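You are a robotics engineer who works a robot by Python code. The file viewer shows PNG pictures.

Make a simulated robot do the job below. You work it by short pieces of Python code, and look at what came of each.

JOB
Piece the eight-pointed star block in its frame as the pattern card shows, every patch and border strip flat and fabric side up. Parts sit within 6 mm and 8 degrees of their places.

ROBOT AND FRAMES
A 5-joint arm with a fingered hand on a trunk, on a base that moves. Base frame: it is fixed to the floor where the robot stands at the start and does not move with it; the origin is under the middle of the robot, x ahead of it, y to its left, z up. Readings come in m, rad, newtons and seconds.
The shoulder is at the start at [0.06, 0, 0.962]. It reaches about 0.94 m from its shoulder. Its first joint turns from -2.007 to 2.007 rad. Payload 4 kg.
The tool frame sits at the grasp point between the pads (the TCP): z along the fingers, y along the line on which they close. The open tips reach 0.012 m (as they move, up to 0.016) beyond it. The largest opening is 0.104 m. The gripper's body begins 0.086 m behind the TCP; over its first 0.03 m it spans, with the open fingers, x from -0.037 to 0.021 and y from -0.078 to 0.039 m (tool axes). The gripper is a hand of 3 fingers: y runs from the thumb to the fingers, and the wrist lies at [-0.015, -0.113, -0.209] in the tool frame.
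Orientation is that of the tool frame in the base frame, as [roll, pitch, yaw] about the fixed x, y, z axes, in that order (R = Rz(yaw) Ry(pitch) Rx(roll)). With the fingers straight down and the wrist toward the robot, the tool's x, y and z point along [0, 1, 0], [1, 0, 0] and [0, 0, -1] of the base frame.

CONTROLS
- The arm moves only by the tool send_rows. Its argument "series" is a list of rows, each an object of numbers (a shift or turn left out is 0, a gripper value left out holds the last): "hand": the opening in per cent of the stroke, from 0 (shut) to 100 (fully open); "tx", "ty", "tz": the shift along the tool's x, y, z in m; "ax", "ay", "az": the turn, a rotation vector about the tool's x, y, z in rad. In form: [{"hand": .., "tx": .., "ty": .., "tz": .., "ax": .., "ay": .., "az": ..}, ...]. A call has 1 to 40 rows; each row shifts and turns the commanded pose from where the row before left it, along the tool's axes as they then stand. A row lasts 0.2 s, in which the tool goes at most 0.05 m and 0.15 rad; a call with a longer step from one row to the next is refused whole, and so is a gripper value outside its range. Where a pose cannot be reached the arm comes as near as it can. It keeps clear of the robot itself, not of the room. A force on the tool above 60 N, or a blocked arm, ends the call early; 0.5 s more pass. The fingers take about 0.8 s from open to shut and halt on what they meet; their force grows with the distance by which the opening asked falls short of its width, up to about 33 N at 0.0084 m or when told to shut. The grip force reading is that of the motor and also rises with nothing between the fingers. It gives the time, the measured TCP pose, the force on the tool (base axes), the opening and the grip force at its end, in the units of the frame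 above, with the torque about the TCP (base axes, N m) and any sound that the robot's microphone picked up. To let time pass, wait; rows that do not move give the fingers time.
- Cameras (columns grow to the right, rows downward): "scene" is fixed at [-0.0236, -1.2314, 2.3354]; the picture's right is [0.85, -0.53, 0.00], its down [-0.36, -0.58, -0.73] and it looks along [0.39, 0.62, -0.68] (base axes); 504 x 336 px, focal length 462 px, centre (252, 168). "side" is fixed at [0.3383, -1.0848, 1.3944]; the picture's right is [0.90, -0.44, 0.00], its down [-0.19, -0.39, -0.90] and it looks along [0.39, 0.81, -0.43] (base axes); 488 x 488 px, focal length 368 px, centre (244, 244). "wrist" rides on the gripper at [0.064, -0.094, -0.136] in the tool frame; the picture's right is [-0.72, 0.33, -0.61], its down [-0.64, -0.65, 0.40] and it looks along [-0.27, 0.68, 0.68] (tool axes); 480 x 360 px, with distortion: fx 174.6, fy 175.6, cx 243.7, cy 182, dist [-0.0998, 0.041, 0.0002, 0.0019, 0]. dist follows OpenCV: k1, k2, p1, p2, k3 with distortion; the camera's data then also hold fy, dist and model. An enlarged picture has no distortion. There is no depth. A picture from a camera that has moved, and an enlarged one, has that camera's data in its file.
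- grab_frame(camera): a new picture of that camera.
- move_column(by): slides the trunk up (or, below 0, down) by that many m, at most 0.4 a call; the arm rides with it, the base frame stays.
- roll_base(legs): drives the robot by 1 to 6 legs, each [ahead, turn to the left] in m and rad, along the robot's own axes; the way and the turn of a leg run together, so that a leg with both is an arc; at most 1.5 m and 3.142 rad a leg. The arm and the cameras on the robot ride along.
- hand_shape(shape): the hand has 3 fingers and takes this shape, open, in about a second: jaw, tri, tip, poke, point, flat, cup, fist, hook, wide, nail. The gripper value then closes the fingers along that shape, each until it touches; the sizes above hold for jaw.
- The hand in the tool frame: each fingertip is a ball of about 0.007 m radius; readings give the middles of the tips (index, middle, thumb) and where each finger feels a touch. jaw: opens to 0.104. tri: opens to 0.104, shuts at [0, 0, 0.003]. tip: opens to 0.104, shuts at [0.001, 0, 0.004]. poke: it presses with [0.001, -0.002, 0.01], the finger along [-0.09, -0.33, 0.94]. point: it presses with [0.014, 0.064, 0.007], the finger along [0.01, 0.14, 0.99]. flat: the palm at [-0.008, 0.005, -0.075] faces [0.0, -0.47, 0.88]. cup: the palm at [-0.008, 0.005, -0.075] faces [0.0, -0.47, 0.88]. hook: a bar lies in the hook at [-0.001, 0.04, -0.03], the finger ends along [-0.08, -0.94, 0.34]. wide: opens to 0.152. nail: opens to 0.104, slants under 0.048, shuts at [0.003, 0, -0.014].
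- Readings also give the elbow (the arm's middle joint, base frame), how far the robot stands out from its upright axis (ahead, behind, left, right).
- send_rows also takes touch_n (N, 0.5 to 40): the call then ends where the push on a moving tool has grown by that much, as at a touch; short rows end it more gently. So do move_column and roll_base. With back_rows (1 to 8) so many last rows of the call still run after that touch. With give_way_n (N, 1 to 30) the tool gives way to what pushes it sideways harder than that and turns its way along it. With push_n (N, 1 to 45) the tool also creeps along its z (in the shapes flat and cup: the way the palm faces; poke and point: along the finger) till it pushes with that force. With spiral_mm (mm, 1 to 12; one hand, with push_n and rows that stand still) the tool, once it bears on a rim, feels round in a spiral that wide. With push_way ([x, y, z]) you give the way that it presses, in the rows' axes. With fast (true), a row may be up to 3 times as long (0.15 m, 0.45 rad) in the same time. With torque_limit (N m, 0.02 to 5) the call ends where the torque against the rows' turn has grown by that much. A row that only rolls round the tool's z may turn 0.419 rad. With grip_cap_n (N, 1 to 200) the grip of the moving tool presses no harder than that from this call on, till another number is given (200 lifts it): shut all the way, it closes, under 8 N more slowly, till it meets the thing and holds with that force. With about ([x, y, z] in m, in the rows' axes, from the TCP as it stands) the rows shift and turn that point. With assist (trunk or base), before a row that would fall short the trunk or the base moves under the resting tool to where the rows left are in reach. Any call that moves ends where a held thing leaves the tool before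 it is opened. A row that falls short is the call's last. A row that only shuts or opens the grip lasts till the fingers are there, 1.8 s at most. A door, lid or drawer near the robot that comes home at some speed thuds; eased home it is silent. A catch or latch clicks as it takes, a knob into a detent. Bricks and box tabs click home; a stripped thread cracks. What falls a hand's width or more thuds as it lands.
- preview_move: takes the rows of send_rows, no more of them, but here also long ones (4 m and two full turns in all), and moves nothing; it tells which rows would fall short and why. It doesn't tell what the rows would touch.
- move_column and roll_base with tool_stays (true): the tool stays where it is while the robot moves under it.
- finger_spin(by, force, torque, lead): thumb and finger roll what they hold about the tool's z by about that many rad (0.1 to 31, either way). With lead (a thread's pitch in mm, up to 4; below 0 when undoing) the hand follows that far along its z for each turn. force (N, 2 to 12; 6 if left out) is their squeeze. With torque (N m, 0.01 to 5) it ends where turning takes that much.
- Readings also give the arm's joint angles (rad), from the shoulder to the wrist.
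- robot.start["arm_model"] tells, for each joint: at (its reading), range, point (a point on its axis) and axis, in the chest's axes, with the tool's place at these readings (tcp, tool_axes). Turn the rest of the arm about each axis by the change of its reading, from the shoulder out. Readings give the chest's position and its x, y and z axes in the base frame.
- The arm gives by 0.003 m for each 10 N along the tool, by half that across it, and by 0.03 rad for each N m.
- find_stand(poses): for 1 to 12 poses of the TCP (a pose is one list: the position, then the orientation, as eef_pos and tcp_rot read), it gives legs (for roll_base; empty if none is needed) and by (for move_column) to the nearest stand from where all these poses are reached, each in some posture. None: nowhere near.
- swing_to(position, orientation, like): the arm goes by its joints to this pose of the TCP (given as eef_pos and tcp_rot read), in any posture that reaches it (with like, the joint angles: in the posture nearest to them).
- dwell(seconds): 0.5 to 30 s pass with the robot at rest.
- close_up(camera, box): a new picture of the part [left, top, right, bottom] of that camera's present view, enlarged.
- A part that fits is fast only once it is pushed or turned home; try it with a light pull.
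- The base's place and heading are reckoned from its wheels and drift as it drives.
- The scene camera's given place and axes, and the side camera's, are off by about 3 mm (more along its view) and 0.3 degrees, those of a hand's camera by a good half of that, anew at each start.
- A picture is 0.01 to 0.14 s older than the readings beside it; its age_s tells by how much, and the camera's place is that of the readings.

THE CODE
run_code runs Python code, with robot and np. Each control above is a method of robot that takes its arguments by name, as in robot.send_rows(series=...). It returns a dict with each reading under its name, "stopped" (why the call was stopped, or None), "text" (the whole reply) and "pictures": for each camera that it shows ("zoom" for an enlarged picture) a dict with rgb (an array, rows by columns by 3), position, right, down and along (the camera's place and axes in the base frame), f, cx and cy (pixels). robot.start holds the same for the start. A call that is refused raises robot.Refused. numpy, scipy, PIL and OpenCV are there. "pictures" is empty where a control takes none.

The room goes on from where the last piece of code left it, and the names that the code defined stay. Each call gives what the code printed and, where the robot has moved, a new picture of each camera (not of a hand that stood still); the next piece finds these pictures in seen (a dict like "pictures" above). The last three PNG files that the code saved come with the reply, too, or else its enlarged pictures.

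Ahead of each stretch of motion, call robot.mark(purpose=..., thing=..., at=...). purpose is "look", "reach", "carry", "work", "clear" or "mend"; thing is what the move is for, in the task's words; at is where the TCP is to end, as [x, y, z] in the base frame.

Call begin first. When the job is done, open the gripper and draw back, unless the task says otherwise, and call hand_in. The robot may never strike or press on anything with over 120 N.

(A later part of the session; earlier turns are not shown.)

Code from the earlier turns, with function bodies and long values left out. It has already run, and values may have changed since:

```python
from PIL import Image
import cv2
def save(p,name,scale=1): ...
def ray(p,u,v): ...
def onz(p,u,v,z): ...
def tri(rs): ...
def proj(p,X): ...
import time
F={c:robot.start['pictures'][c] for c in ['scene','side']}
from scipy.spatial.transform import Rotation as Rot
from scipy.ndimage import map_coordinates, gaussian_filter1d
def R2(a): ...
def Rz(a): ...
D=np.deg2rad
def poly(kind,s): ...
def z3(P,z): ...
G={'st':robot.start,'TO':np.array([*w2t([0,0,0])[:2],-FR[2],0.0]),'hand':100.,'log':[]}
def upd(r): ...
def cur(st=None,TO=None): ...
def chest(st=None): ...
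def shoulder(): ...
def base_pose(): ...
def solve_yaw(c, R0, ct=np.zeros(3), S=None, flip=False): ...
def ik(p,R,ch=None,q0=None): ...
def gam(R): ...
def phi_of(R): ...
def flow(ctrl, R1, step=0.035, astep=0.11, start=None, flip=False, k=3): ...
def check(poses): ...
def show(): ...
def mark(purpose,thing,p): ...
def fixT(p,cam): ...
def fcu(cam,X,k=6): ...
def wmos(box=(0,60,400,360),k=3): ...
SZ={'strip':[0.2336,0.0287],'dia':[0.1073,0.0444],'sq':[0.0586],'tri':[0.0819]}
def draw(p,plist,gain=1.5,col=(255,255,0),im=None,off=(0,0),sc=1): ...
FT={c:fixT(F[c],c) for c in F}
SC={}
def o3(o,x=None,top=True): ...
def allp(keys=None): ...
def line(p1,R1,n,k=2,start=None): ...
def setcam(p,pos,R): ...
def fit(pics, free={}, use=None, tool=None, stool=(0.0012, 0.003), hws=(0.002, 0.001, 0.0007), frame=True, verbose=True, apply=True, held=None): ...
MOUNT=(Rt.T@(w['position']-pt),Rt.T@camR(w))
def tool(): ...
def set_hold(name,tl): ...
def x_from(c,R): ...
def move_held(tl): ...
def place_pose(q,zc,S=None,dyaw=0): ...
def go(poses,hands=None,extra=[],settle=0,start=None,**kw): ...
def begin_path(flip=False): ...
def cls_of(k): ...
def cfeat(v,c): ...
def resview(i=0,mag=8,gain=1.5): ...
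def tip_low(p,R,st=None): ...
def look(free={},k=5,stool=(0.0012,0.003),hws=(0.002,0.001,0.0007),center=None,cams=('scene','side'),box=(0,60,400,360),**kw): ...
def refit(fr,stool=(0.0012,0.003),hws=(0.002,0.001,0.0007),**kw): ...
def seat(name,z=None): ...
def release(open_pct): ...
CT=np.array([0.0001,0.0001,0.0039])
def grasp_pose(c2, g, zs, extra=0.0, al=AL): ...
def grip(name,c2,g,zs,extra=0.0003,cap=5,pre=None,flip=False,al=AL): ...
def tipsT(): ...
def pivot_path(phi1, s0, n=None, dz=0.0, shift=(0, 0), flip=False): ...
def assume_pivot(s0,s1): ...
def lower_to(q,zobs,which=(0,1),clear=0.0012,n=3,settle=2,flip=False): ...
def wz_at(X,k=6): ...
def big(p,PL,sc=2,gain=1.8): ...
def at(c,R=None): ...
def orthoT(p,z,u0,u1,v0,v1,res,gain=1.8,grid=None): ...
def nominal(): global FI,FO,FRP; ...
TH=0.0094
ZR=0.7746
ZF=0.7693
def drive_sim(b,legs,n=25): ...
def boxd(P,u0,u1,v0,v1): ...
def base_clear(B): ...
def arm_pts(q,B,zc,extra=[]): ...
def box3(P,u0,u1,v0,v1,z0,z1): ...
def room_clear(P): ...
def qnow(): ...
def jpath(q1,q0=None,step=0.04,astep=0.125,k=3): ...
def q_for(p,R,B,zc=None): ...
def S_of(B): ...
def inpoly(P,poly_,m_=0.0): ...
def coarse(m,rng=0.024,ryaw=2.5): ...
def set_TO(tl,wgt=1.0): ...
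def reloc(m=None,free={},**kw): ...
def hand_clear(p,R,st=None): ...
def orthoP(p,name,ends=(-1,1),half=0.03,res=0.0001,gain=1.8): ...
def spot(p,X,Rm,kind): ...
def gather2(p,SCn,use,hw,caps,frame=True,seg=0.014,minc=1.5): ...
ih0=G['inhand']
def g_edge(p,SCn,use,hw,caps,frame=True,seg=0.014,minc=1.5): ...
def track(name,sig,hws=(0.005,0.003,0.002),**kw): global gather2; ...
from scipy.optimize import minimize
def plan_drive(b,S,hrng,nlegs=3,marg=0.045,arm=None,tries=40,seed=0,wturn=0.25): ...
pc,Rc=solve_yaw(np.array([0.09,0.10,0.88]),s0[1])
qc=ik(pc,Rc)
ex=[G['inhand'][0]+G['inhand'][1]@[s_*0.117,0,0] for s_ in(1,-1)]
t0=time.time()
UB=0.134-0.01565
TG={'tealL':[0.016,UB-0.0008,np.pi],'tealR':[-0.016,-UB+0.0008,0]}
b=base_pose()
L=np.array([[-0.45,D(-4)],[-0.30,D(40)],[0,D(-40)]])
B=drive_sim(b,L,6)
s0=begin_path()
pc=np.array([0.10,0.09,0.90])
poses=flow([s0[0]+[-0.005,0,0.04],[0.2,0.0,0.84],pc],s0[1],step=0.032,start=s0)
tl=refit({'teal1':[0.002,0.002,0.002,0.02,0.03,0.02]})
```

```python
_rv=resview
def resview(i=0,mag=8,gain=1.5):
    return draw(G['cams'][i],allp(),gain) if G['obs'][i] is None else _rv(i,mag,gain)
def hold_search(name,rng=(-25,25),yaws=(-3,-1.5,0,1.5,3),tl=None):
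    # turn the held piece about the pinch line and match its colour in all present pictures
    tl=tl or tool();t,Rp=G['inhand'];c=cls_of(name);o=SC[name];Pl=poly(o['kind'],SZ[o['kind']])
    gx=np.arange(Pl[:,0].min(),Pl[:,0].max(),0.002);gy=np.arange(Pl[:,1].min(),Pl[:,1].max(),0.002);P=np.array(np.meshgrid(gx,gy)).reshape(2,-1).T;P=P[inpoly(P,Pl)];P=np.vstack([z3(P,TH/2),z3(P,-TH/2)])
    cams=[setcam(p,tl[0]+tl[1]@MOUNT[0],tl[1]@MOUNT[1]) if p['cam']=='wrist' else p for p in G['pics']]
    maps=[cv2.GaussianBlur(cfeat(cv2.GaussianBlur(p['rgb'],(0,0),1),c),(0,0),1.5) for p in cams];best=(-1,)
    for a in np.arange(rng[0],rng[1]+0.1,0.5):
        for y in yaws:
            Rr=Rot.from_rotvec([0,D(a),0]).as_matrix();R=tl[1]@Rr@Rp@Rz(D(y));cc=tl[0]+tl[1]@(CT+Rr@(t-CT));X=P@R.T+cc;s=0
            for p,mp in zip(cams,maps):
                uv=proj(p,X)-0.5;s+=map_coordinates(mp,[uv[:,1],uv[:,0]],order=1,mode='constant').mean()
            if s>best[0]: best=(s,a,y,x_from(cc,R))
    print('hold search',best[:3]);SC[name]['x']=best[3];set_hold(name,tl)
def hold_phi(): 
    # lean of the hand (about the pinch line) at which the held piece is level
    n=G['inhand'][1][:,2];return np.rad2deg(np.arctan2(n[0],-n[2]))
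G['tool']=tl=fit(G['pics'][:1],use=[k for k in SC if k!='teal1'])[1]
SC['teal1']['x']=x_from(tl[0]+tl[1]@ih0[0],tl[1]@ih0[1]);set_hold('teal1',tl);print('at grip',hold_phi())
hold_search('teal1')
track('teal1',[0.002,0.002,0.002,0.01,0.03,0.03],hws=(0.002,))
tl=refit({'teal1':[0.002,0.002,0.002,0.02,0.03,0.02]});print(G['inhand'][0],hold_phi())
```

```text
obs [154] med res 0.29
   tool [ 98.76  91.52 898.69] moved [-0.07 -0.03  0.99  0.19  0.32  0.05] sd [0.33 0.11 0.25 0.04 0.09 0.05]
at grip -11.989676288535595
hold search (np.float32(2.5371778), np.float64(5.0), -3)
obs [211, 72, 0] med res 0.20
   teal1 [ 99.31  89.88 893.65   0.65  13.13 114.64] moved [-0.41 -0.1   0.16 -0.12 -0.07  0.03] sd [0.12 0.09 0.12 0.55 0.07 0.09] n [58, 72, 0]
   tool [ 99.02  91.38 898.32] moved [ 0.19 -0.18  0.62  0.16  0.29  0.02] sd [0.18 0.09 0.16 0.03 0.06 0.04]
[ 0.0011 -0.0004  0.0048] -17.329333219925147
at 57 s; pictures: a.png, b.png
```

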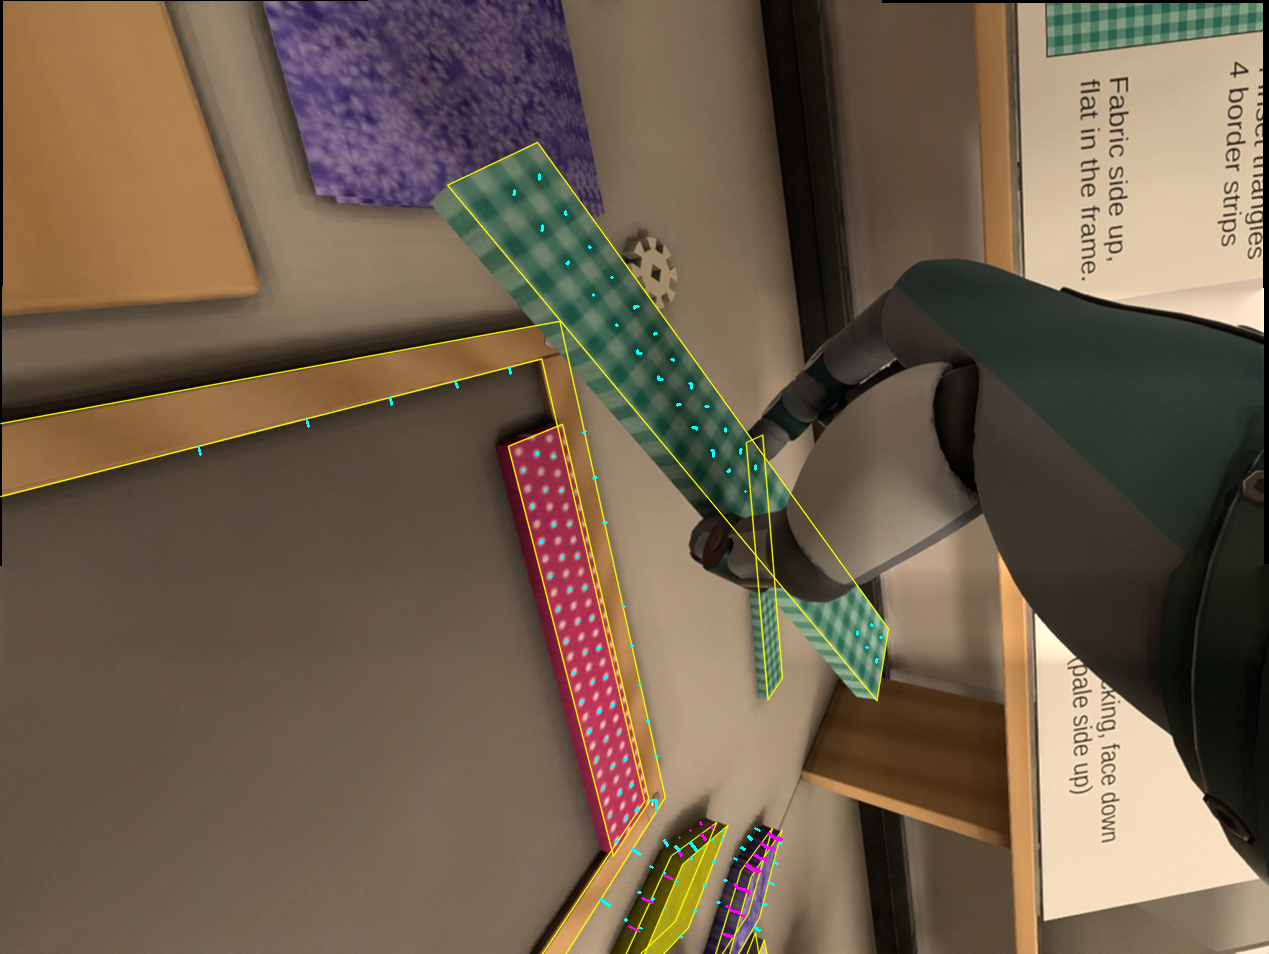

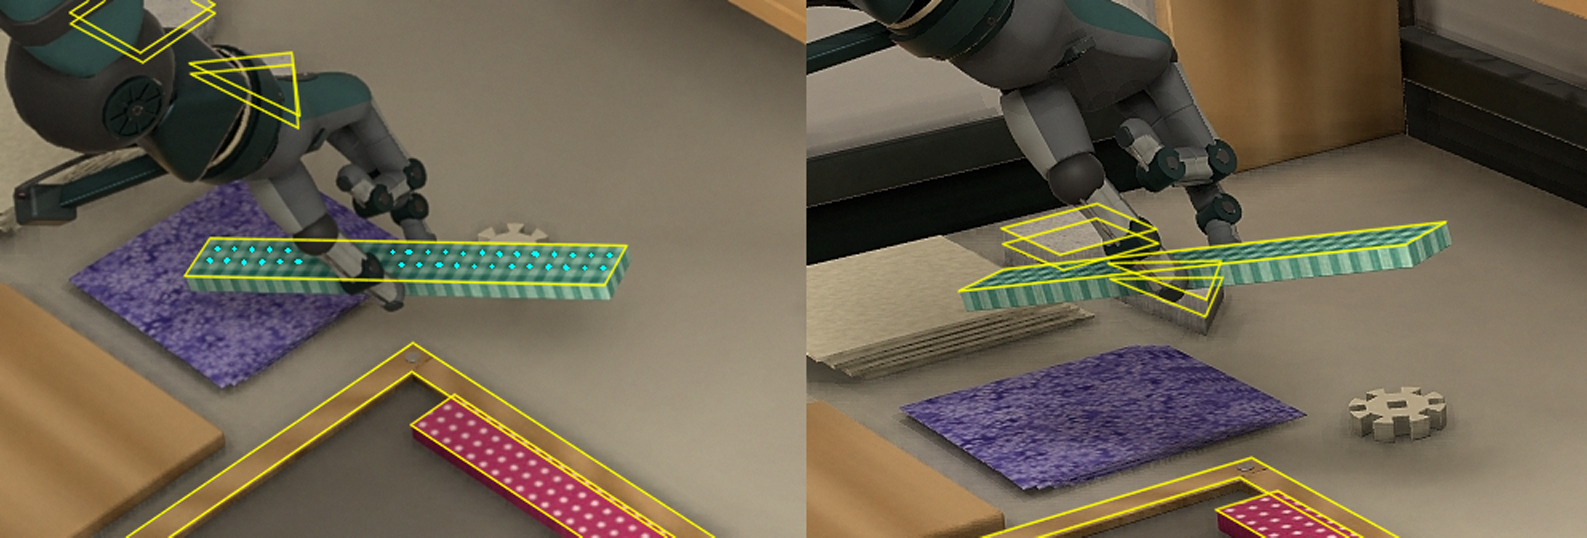

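```python
set_TO(tl,0.7)
ex=[G['inhand'][0]+G['inhand'][1]@[s_*0.117,0,0] for s_ in(1,-1)]
t0=time.time();PL_={}
for nl in(2,3): PL_[nl]=plan_drive(base_pose(),np.array([-0.435,-0.545]),(D(30),D(76)),nl,arm=(qnow(),ex),tries=14,marg=0.042)
print(time.time()-t0)
```

```text
no plan 2
no plan 3
9.13677453994751
at 57 s; pictures: none, as the robot has not moved
```

```python
qc=qnow().copy();qc[0]=D(50)
for nl in(2,3): PL_[nl]=plan_drive(base_pose(),np.array([-0.435,-0.545]),(D(30),D(76)),nl,arm=(qc,ex),tries=14,marg=0.042)
for nl in PL_:
    if PL_[nl] is not None:
        B=drive_sim(base_pose(),PL_[nl],5);P=arm_pts(qc,B,1.16,ex);print(np.column_stack([B[:,:2],np.rad2deg(B[:,2]),base_clear(B),room_clear(P).min(1),P[:,0,:2]]))
```

```text
no plan 2
legs [[-0.078, -17.378], [-0.752, 56.23], [0.083, -45.99]] cost 1.12 end [-0.4564 -0.601 ] 69.1 clear 0.042
[[ -0.3854   0.111   76.2091   0.0984   0.1443   0.0616   0.3666]
 [ -0.3896   0.096   72.7338   0.1069   0.1423   0.0722   0.3241]
 [ -0.3946   0.0812  69.2585   0.1166   0.1387   0.0801   0.2809]
 [ -0.4006   0.0668  65.7832   0.1276   0.138    0.0853   0.2374]
 [ -0.4074   0.0528  62.3078   0.1338   0.1401   0.088    0.1936]
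 [ -0.4151   0.0393  58.8325   0.1269   0.1451   0.0879   0.1498]
 [ -0.4798  -0.0961  70.0777   0.0748   0.2234  -0.008    0.1103]
 [ -0.5169  -0.2415  81.3228   0.0457   0.2969  -0.0944   0.053 ]
 [ -0.5248  -0.3914  92.568    0.042    0.3403  -0.1679  -0.0202]
 [ -0.5035  -0.5399 103.8132   0.0552   0.2789  -0.2258  -0.1062]
 [ -0.4535  -0.6815 115.0583   0.042    0.2105  -0.2657  -0.2019]
 [ -0.4593  -0.666  105.861    0.0846   0.1732  -0.1973  -0.2226]
 [ -0.4625  -0.6498  96.6638   0.0806   0.1339  -0.133   -0.254 ]
 [ -0.4631  -0.6333  87.4665   0.0704   0.0957  -0.0746  -0.2953]
 [ -0.4611  -0.6169  78.2692   0.0586   0.0711  -0.0235  -0.3453]
 [ -0.4564  -0.601   69.072    0.0454   0.04     0.0189  -0.4029]]
at 57 s; pictures: none, as the robot has not moved
```

```python
def drive(L,**kw):
    r=robot.roll_base(legs=[[float(a),float(t)] for a,t in L],**kw);upd(r);G['tool']=None;move_held(cur());show();b=base_pose();print('base',b[:2],np.rad2deg(b[2]).round(1),'S',shoulder()[:2],[l for l in r['text'].split('\n') if 'cut' in l or 'bump' in l or 'sound' in l])
s0=begin_path();q0=ik(*s0)[0];qc=q0.copy();qc[0]=D(44)
B=drive_sim(base_pose(),PL_[3],8);print(room_clear(arm_pts(qc,B,1.16,ex)).min())
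poses=jpath(qc);check(poses);go(poses)
drive(PL_[3])
```

```text
0.06655263106649369
n 11 bad [] q_end [ 0.7679  0.5807  2.3455 -0.598  -0.7717] wrist dist 0.338 0.338
t 59.9 stop None p [0.0388 0.4086 0.8989] gam 66.16 phi -30.37 al 0.08 F [0.5, -0.4, -1.3] gap 0.0281 grip 3.8
   tips [[0.0001, 0.0198, 0.0037], [-0.0082, -0.0035, -0.0549], [0.0002, -0.0219, 0.0028]] chest z 1.1614 {'touch': [[0.0003, 0.0151, 0.0041], None, [0.0004, -0.0164, 0.0033]]}
   err mm [-0.49 -2.68  0.56] deg [-0.17  0.15  0.11]
t 67.3 stop None p [-0.0044 -0.293   0.8994] gam 64.30 phi -30.48 al 0.03 F [0.6, 0.1, -0.1] gap 0.0282 grip 4.0
   tips [[0.0001, 0.0198, 0.0037], [-0.0082, -0.0035, -0.0549], [0.0002, -0.0219, 0.0028]] chest z 1.1607 {'touch': [[-0.0001, 0.0168, 0.0032], None, [0.0002, -0.0153, 0.0031]]}
base [-0.4355 -0.5795] 74.4 S [-0.4191 -0.5218] ['cut short: leg 2']
at 67 s; pictures: scene, wrist, side
```

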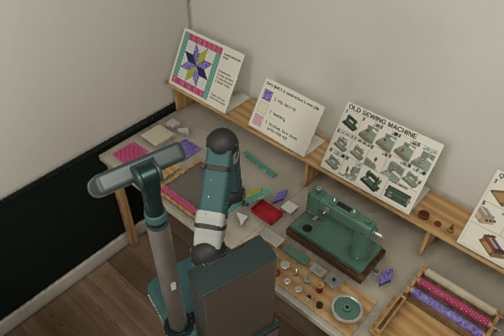

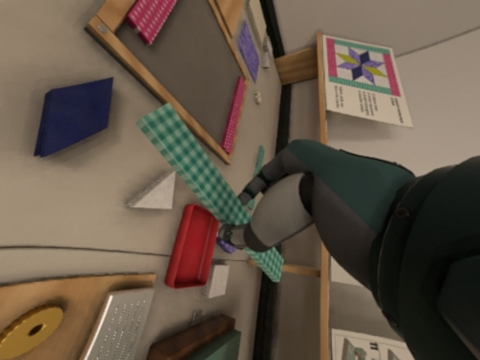

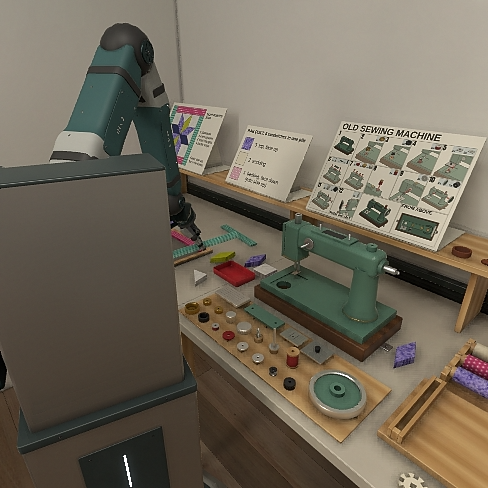

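```python
print(G['st']['text'])
tl=reloc(rng=0.04,ryaw=3)
print(base_clear(base_pose()[None]))
c=robot.close_up(camera='scene',box=[130,190,349,336])['pictures']['zoom'];save(c,'b.png',2)
```

```text
t: 67.3
eef_pos: [0.6659, -0.0829, 0.8995]
tcp_rot: [-3.141, 0.532, 2.981]
force: [0.6, 0.1, -0.1]
wrist_torque: [-0.01, 0.01, 0.0]
finger_gap: 0.0282
gripper_force: 4.0
shape: tip
fingertips: [[0.0001, 0.0198, 0.0037], [-0.0082, -0.0035, -0.0549], [0.0002, -0.0219, 0.0028]]
touch: [[-0.0001, 0.0168, 0.0032], -, [0.0002, -0.0153, 0.0031]]
joint angles: [0.768, 0.579, 0.0, 2.351, 0.0, -0.599, -0.775]
elbow: [0.4839, -0.2598, 1.4258]
trunk travel left (down, up): [-0.675, 0.315]
robot x, y, heading: [0.3306, -0.4835, 1.585]
stands out: [0.442, 0.286, 0.326, 0.356]
chest position: [0.3338, -0.4799, 1.1607]
chest axes: [[-0.0148, 0.9999, 0.0], [-0.9999, -0.0148, 0.0], [0.0, 0.0, 1.0]]
cut short: leg 2
coarse [ 1.28 -5.28  0.36] score 0.91
obs [142] med res 0.31
   tool [  -2.43 -297.85  898.17] moved [ 0.68  0.48 -1.23 -0.01  0.31 -0.47] sd [0.08 0.1  0.12 0.02 0.04 0.02]
base [-0.434  -0.5835] 74.25988926526281 S [-0.4176 -0.5258  1.1607]
[0.017]
at 67 s; pictures: a.png, b.png
```

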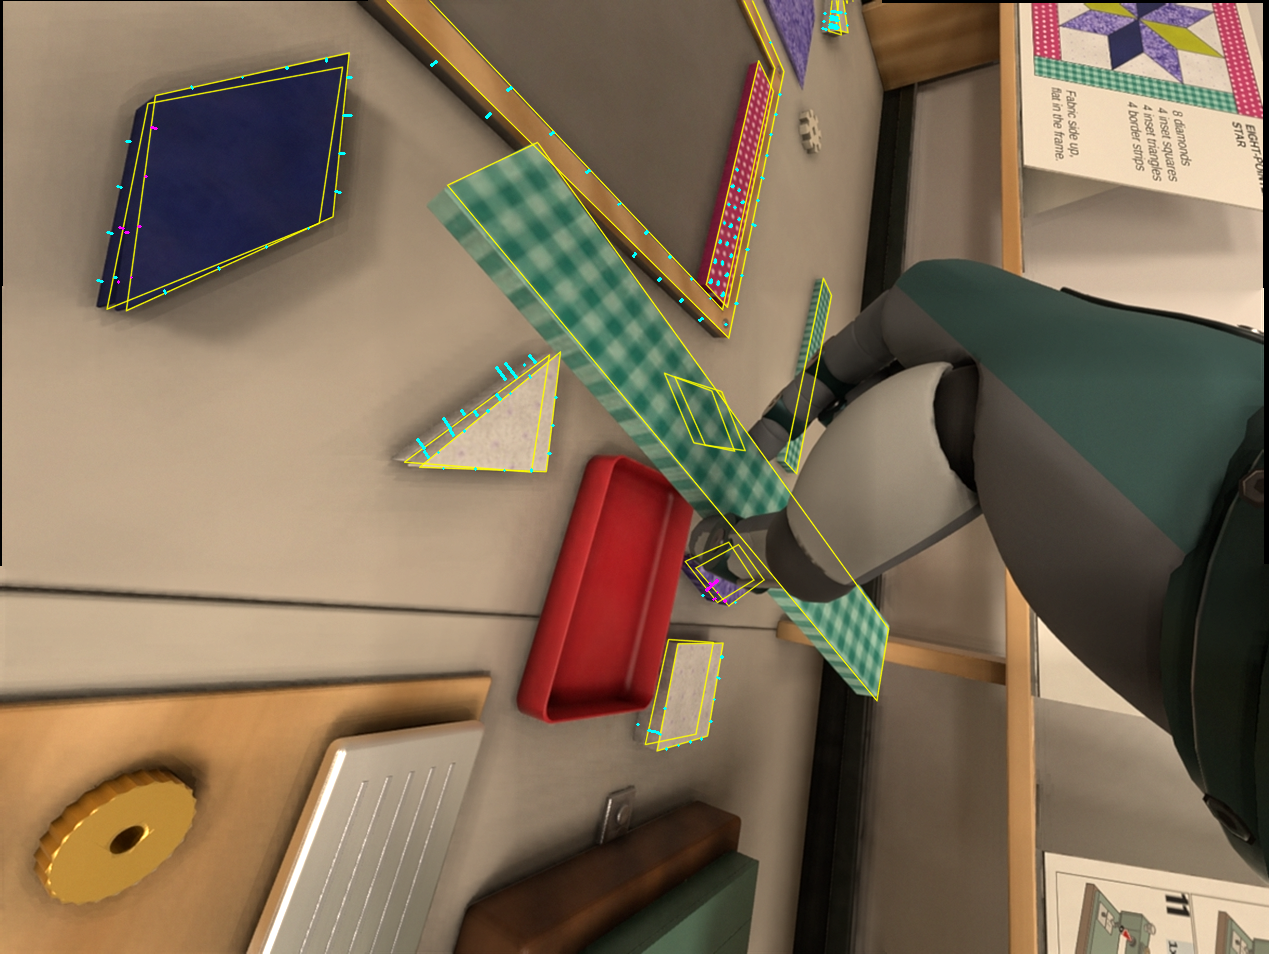

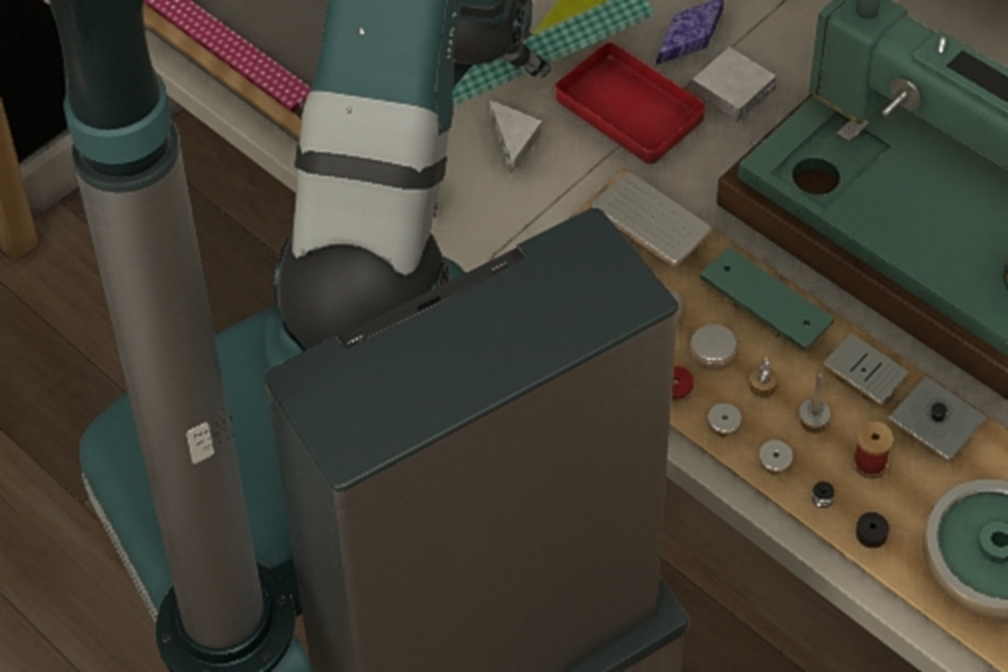

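```python
cz=fixT(c,'scene');b=base_pose()
P,e=tri([ray(cz,680/2,305/2),ray(FT['side'],165,169)]);print(P,e)
for uv in((268,372),(598,208),(680,305),(340,490)):
    X=onz(cz,uv[0]/2,uv[1]/2,P[2]);print(R2(-b[2])@(X[:2]-b[:2]))
P2,e=tri([ray(cz,688/2,622/2),ray(FT['side'],197,380)]);print(P2,e,R2(-b[2])@(P2[:2]-b[:2]))
track('teal1',[0.001,0.001,0.001,0.01,0.03,0.03],hws=(0.002,),tool=tl,stool=(0.0003,0.001))
tl=refit({'teal1':[0.001,0.001,0.001,0.01,0.02,0.02]},tool=tl);print(hold_phi())
p1,R1,dl=place_pose([0.0135,UB-0.0018,np.pi],0.80);print(np.rad2deg(dl),np.rad2deg(phi_of(R1)),ik(p1,R1))
def piece_at(p,R): t,Rp=G['inhand'];return x_from(p+R@t,R@Rp)
def piece_low(p,R): return o3(SC[G['held']],piece_at(p,R),top=False)
p1[2]+=ZF+TH+0.004-piece_low(p1,R1)[:,2].min();print(p1,piece_low(p1,R1),ik(p1,R1))
s0=begin_path();poses=flow([[-0.01,0.0,0.89],p1+[0,0,0.04],p1],R1,step=0.035,start=s0);check(poses)
print([round(piece_low(*q)[:,2].min(),3) for q in poses])
```

```text
[-0.3577 -0.7464  1.2784] [0.0009775720195698662, 0.0009775720195698626]
[-0.046   0.1137]
[-0.0472 -0.1175]
[-0.1361 -0.1187]
[-0.138   0.1149]
[-0.3539 -0.7735  0.9276] [0.002872981265602555, 0.0028729812656024547] [-0.1611 -0.1287]
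obs [201] med res 0.25
   teal1 [  -1.39 -299.15  893.95    0.61   12.65  153.45] moved [-0.08 -0.6   0.56 -0.11 -0.24  0.18] sd [0.19 0.14 0.19 0.47 0.1  0.1 ] n [58]
   tool [  -2.35 -297.89  898.25] moved [ 0.08 -0.03  0.08  0.    0.04  0.  ] sd [0.09 0.1  0.12 0.02 0.04 0.02]
-17.52506722684242
-12.879903255357277 -30.405614303310177 (array([ 0.2968,  1.3372,  0.9739,  0.0113, -0.7653]), (np.float64(6.476183500222356e-05), 0.00011870081167565189), np.float64(0.6483383557627721), True)
[0.0121 0.1172 0.8176] [[-0.0992  0.1009  0.7827]
 [ 0.1283  0.1009  0.8347]
 [ 0.1283  0.1322  0.8348]
 [-0.0992  0.1322  0.7828]] (array([ 0.2968,  1.3041,  0.9995,  0.0187, -0.7653]), (np.float64(6.259495359785689e-05), 0.00011870081167542212), np.float64(0.6449841055996569), True)
n 15 bad [] q_end [ 0.2968  1.3041  0.9995  0.0187 -0.7653] wrist dist 0.342 0.645
[np.float64(0.863), np.float64(0.863), np.float64(0.861), np.float64(0.86), np.float64(0.858), np.float64(0.855), np.float64(0.852), np.float64(0.848), np.float64(0.844), np.float64(0.839), np.float64(0.832), np.float64(0.823), np.float64(0.809), np.float64(0.793), np.float64(0.783)]
at 67 s; pictures: a.png
```

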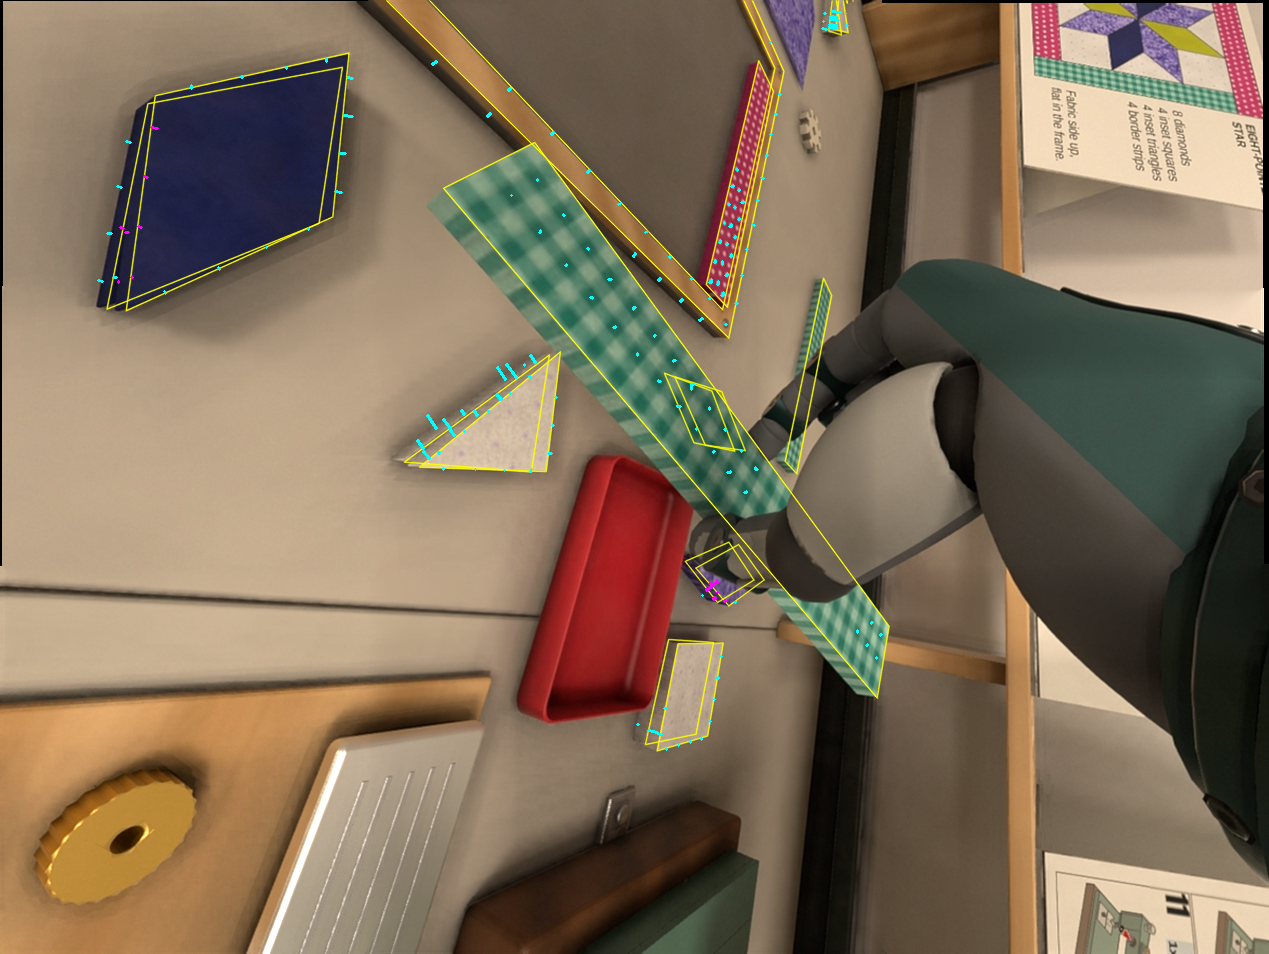

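```python
def base_clear(B):
    d_=np.minimum.reduce([boxd(B,-0.153,-0.105,-0.38,-0.335),boxd(B,-0.15,-0.105,0.485,0.535),0.555-B[:,1]])-0.33
    col=np.array([[-0.19,0.135],[-0.19,-0.135],[-0.03,0.135],[-0.03,-0.135]])
    cu_=B[:,0,None]+col[:,0]*np.cos(B[:,2,None])-col[:,1]*np.sin(B[:,2,None])
    return np.minimum(d_,-0.18-cu_.max(1))
mark('carry',G['thing'],p1)
go(poses,settle=1)
tl=look({'teal1':[0.0006,0.0006,0.0006,0.01,0.015,0.01]},held='teal1',box=(0,0,400,360));print('aim',p1*1e3,hold_phi());print(piece_low(*tl)*1e3)
```

```text
t 70.7 stop None p [0.0142 0.1158 0.8181] gam 90.80 phi -30.71 al -0.18 F [0.6, -0.3, 0.0] gap 0.0282 grip 3.4
   tips [[0.0001, 0.0198, 0.0037], [-0.0082, -0.0035, -0.0549], [0.0002, -0.0219, 0.0028]] chest z 1.1608 {'touch': [[-0.0001, 0.0154, 0.0037], None, [0.0004, -0.0158, 0.0034]]}
   err mm [ 2.1  -1.36  0.47] deg [-0.39 -0.31 -0.05]
obs [123, 10, 0] med res 0.19
   teal1 [ 14.9  114.02 813.57   0.19  12.82 180.23] moved [-0.72 -1.14 -0.25 -0.04 -0.37  0.22] sd [0.12 0.15 0.14 0.46 0.1  0.1 ] n [58, 10, 0]
   tool [ 13.3  114.69 817.87] moved [-0.86 -1.13 -0.23 -0.05  0.29  0.1 ] sd [0.08 0.09 0.11 0.1  0.06 0.04]
aim [ 12.062  117.1864 817.6265] -17.60517309971885
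[[-97.7435  97.8941 783.1473]
 [129.7381  98.8211 834.9175]
 [129.6334 130.1207 834.8173]
 [-97.8482 129.1938 783.047 ]]
at 71 s; pictures: scene, wrist, side, a.png, b.png
```

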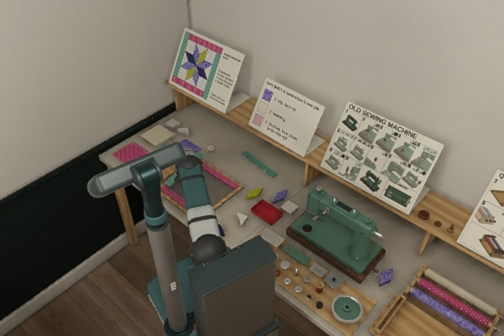

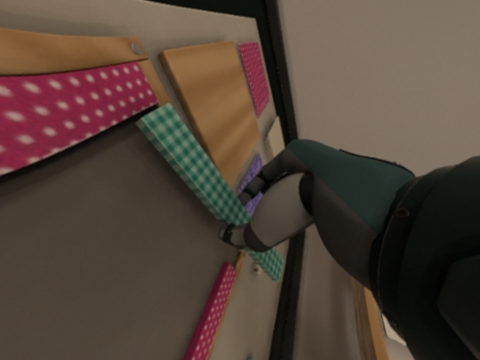

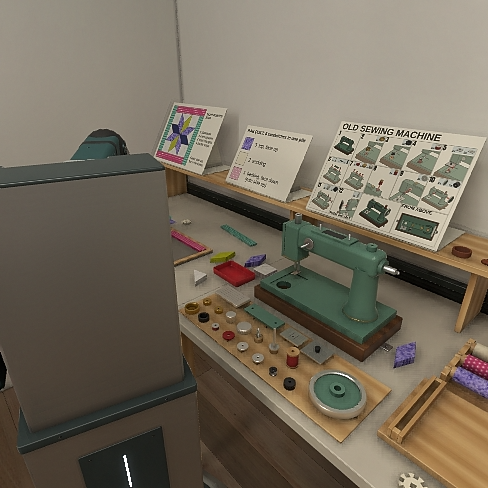

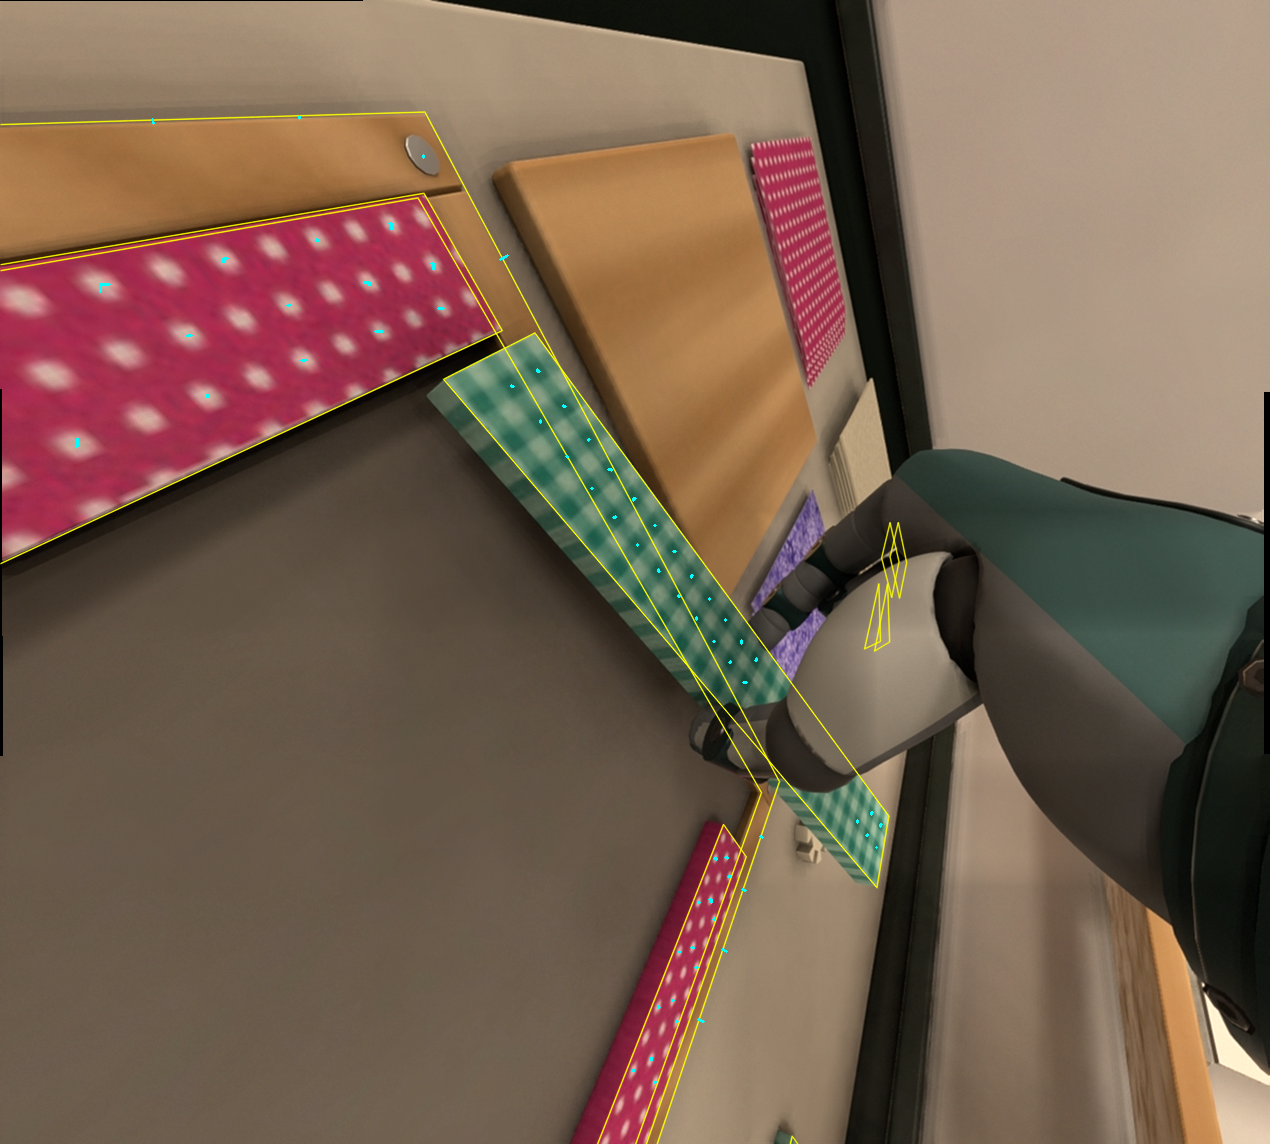

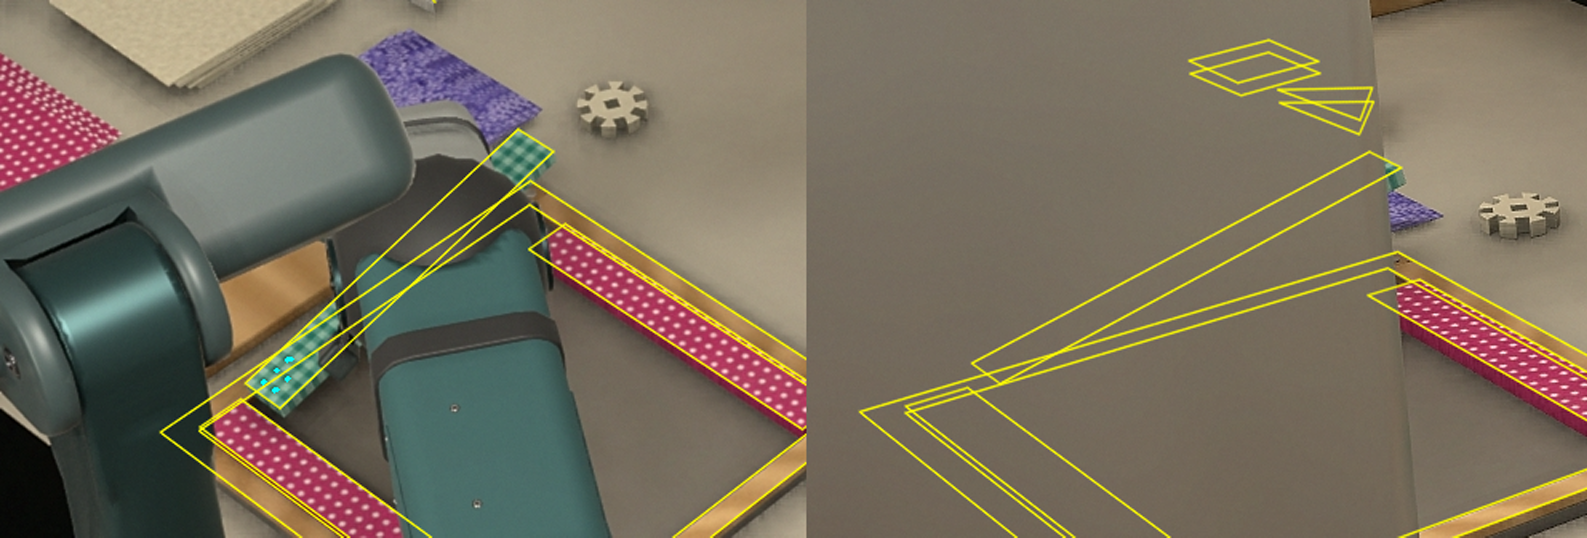

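```python
pa,Ra,dl=place_pose([0.0140,0.1172,np.pi],0.80);pa[2]+=ZF-piece_low(pa,Ra)[:,2].min()
pb=pa.copy();pb[2]+=ZR+0.0025-tip_low(pb,Ra)[0];pb[0]+=0.0012
print(pa*1e3,pb*1e3)
s0=begin_path();pm=pa+[0,0,0.011]
poses=line(pm,Ra,2,start=s0)+[solve_yaw(pm+(pa-pm)*f,Ra) for f in(0.5,1)]+[solve_yaw(pa+(pb-pa)*f,Ra) for f in(0.3,0.6,0.8,0.93,1)]
mark('carry',G['thing'],pb)
go(poses,settle=1)
G['pics']=[wmos((0,0,400,360))];G['tool']=tl=fit(G['pics'],use=[k for k in SC if k!='teal1'])[1]
hold_search('teal1',(-16,0),yaws=(-1,0,1))
tl=refit({'teal1':[0.001,0.001,0.001,0.01,0.02,0.02]},tool=tl);print(hold_phi(),tip_low(*tl));print(piece_low(*tl)*1e3)
```

```text
[ 12.4179 117.855  803.6442] [ 13.6179 117.855  787.1933]
t 72.9 stop None p [0.0138 0.1206 0.7872] gam 90.80 phi -30.43 al -0.77 F [0.3, -0.2, 0.7] gap 0.0282 grip 4.4
   tips [[0.0001, 0.0198, 0.0037], [-0.0082, -0.0035, -0.0549], [0.0002, -0.0219, 0.0028]] chest z 1.1607 {'touch': [[0.0, 0.0161, 0.0037], None, [0.0004, -0.0162, 0.0031]]}
   err mm [0.2  2.77 0.01] deg [ 0.32 -0.24  0.15]
obs [61] med res 0.19
   tool [ 12.97 119.39 786.98] moved [-0.85 -1.23 -0.22 -0.28  0.12 -0.06] sd [0.06 0.08 0.1  0.11 0.06 0.05]
hold search (np.float32(0.63702905), np.float64(0.0), -1)
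obs [99] med res 0.40
   teal1 [ 15.25 119.24 783.33  -0.52  10.94 180.07] moved [ 0.69  0.5   0.66 -0.13 -1.76  1.05] sd [0.23 0.24 0.27 0.54 0.18 0.18] n [38]
   tool [ 12.97 119.4  786.88] moved [ 0.01  0.   -0.1  -0.16  0.04  0.01] sd [0.06 0.08 0.1  0.1  0.06 0.05]
-19.319804637060432 (np.float64(0.7767480078048986), np.float64(0.7763322924500536))
[[-98.357  103.6201 756.4344]
 [130.7045 103.6548 800.7033]
 [130.6447 134.9535 800.9878]
 [-98.4167 134.9188 756.7189]]
at 73 s; pictures: scene, wrist, side, a.png
```

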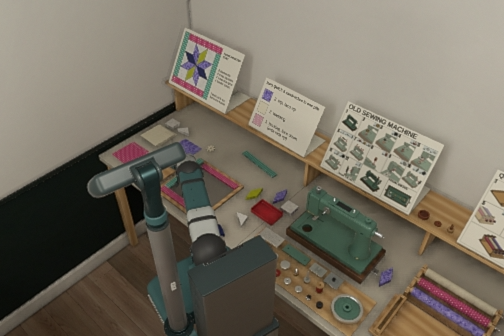

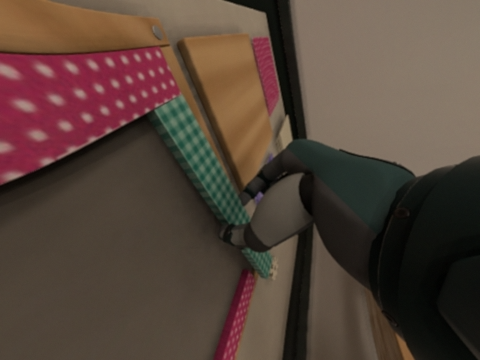

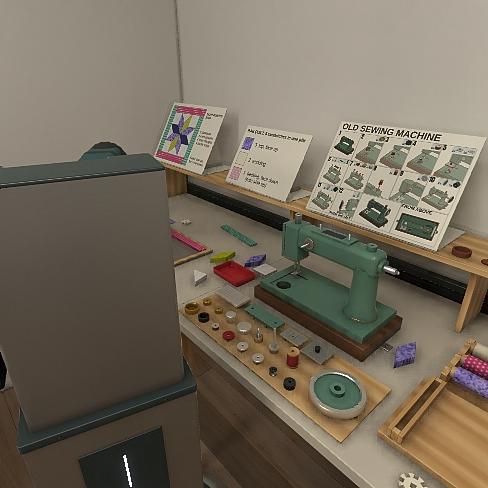

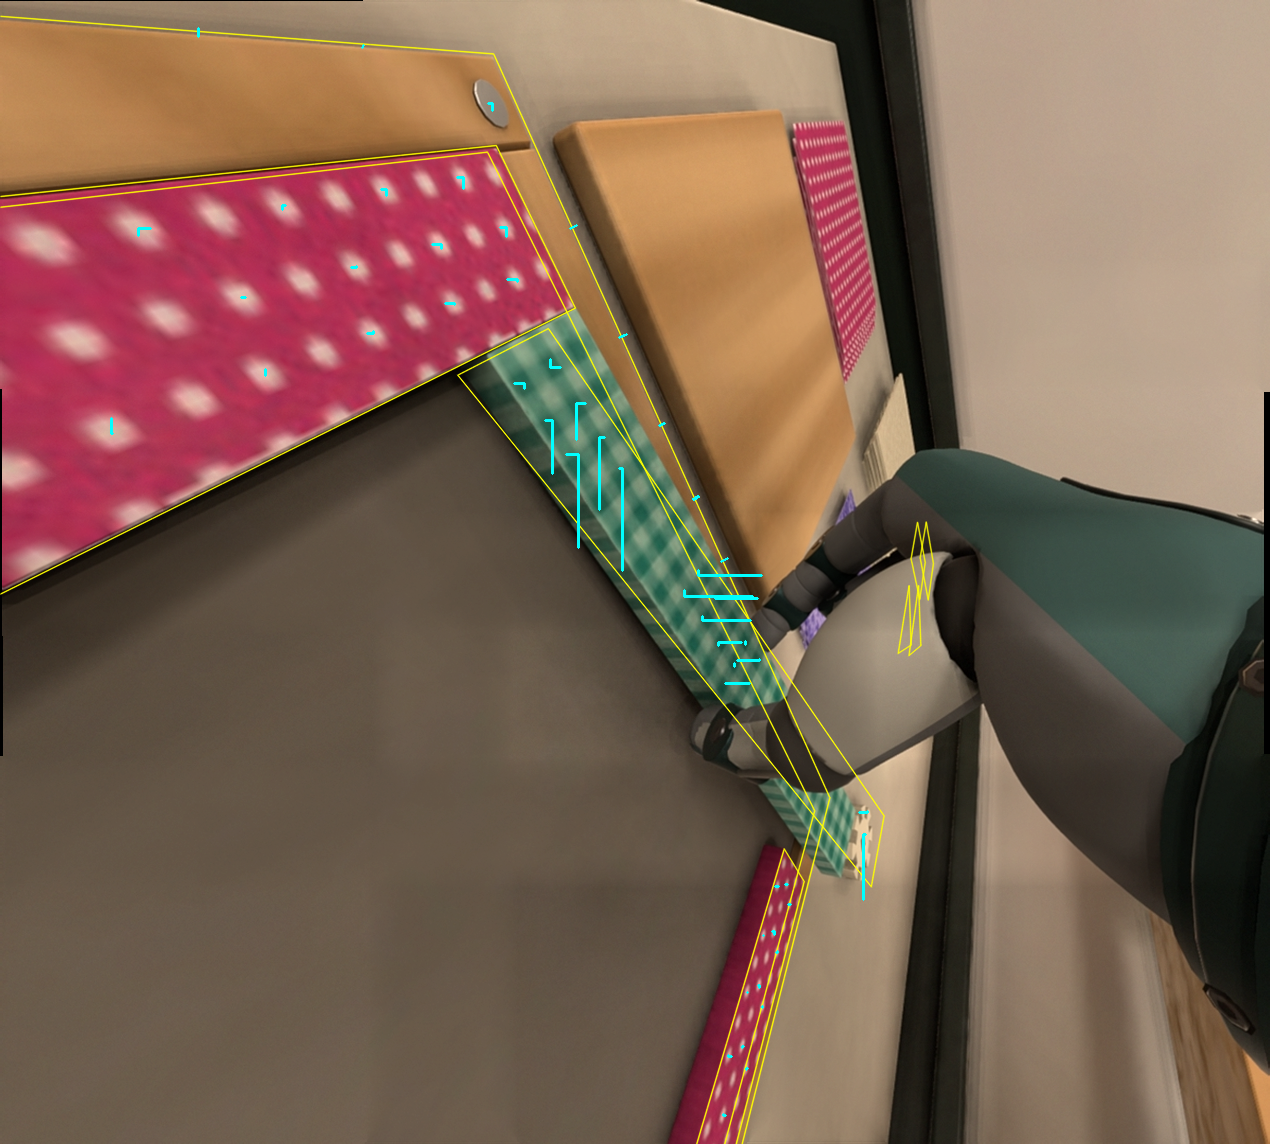

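```python
SC['teal1']['x']=np.array([0.0145,0.1188,0.7827,0,D(4.3),np.pi]);set_hold('teal1',tl)
hold_search('teal1',(-3,3),yaws=(-2,-1,0,1,2))
tl=refit({'teal1':[0.001,0.001,0.001,0.01,0.02,0.02]},tool=tl);print(hold_phi(),tip_low(*tl));print(piece_low(*tl)*1e3)
PL=allp()+[o3(SC['teal1'],top=False)]
Image.fromarray(big(wz_at([0.125,0.118,0.785]),PL,3)).save('b.png');Image.fromarray(big(wz_at([-0.095,0.122,0.778],5),PL,3)).save('c.png')
```

```text
hold search (np.float32(0.7647162), np.float64(-0.5), 0)
obs [116] med res 0.19
   teal1 [ 14.42 118.77 782.58  -0.06   4.34 180.63] moved [-0.09 -0.03 -0.11 -0.05 -0.46  0.62] sd [0.16 0.2  0.19 0.46 0.11 0.11] n [56]
   tool [ 12.99 119.38 786.89] moved [ 0.01 -0.01  0.01 -0.04  0.03  0.01] sd [0.06 0.08 0.1  0.11 0.07 0.04]
-25.89234676997307 (np.float64(0.7767472098642002), np.float64(0.7763571184587572))
[[-101.3627  101.8808  769.0461]
 [ 131.2538  104.3795  786.7161]
 [ 130.9153  135.6776  786.747 ]
 [-101.7012  133.179   769.077 ]]
at 73 s; pictures: a.png, b.png, c.png
```

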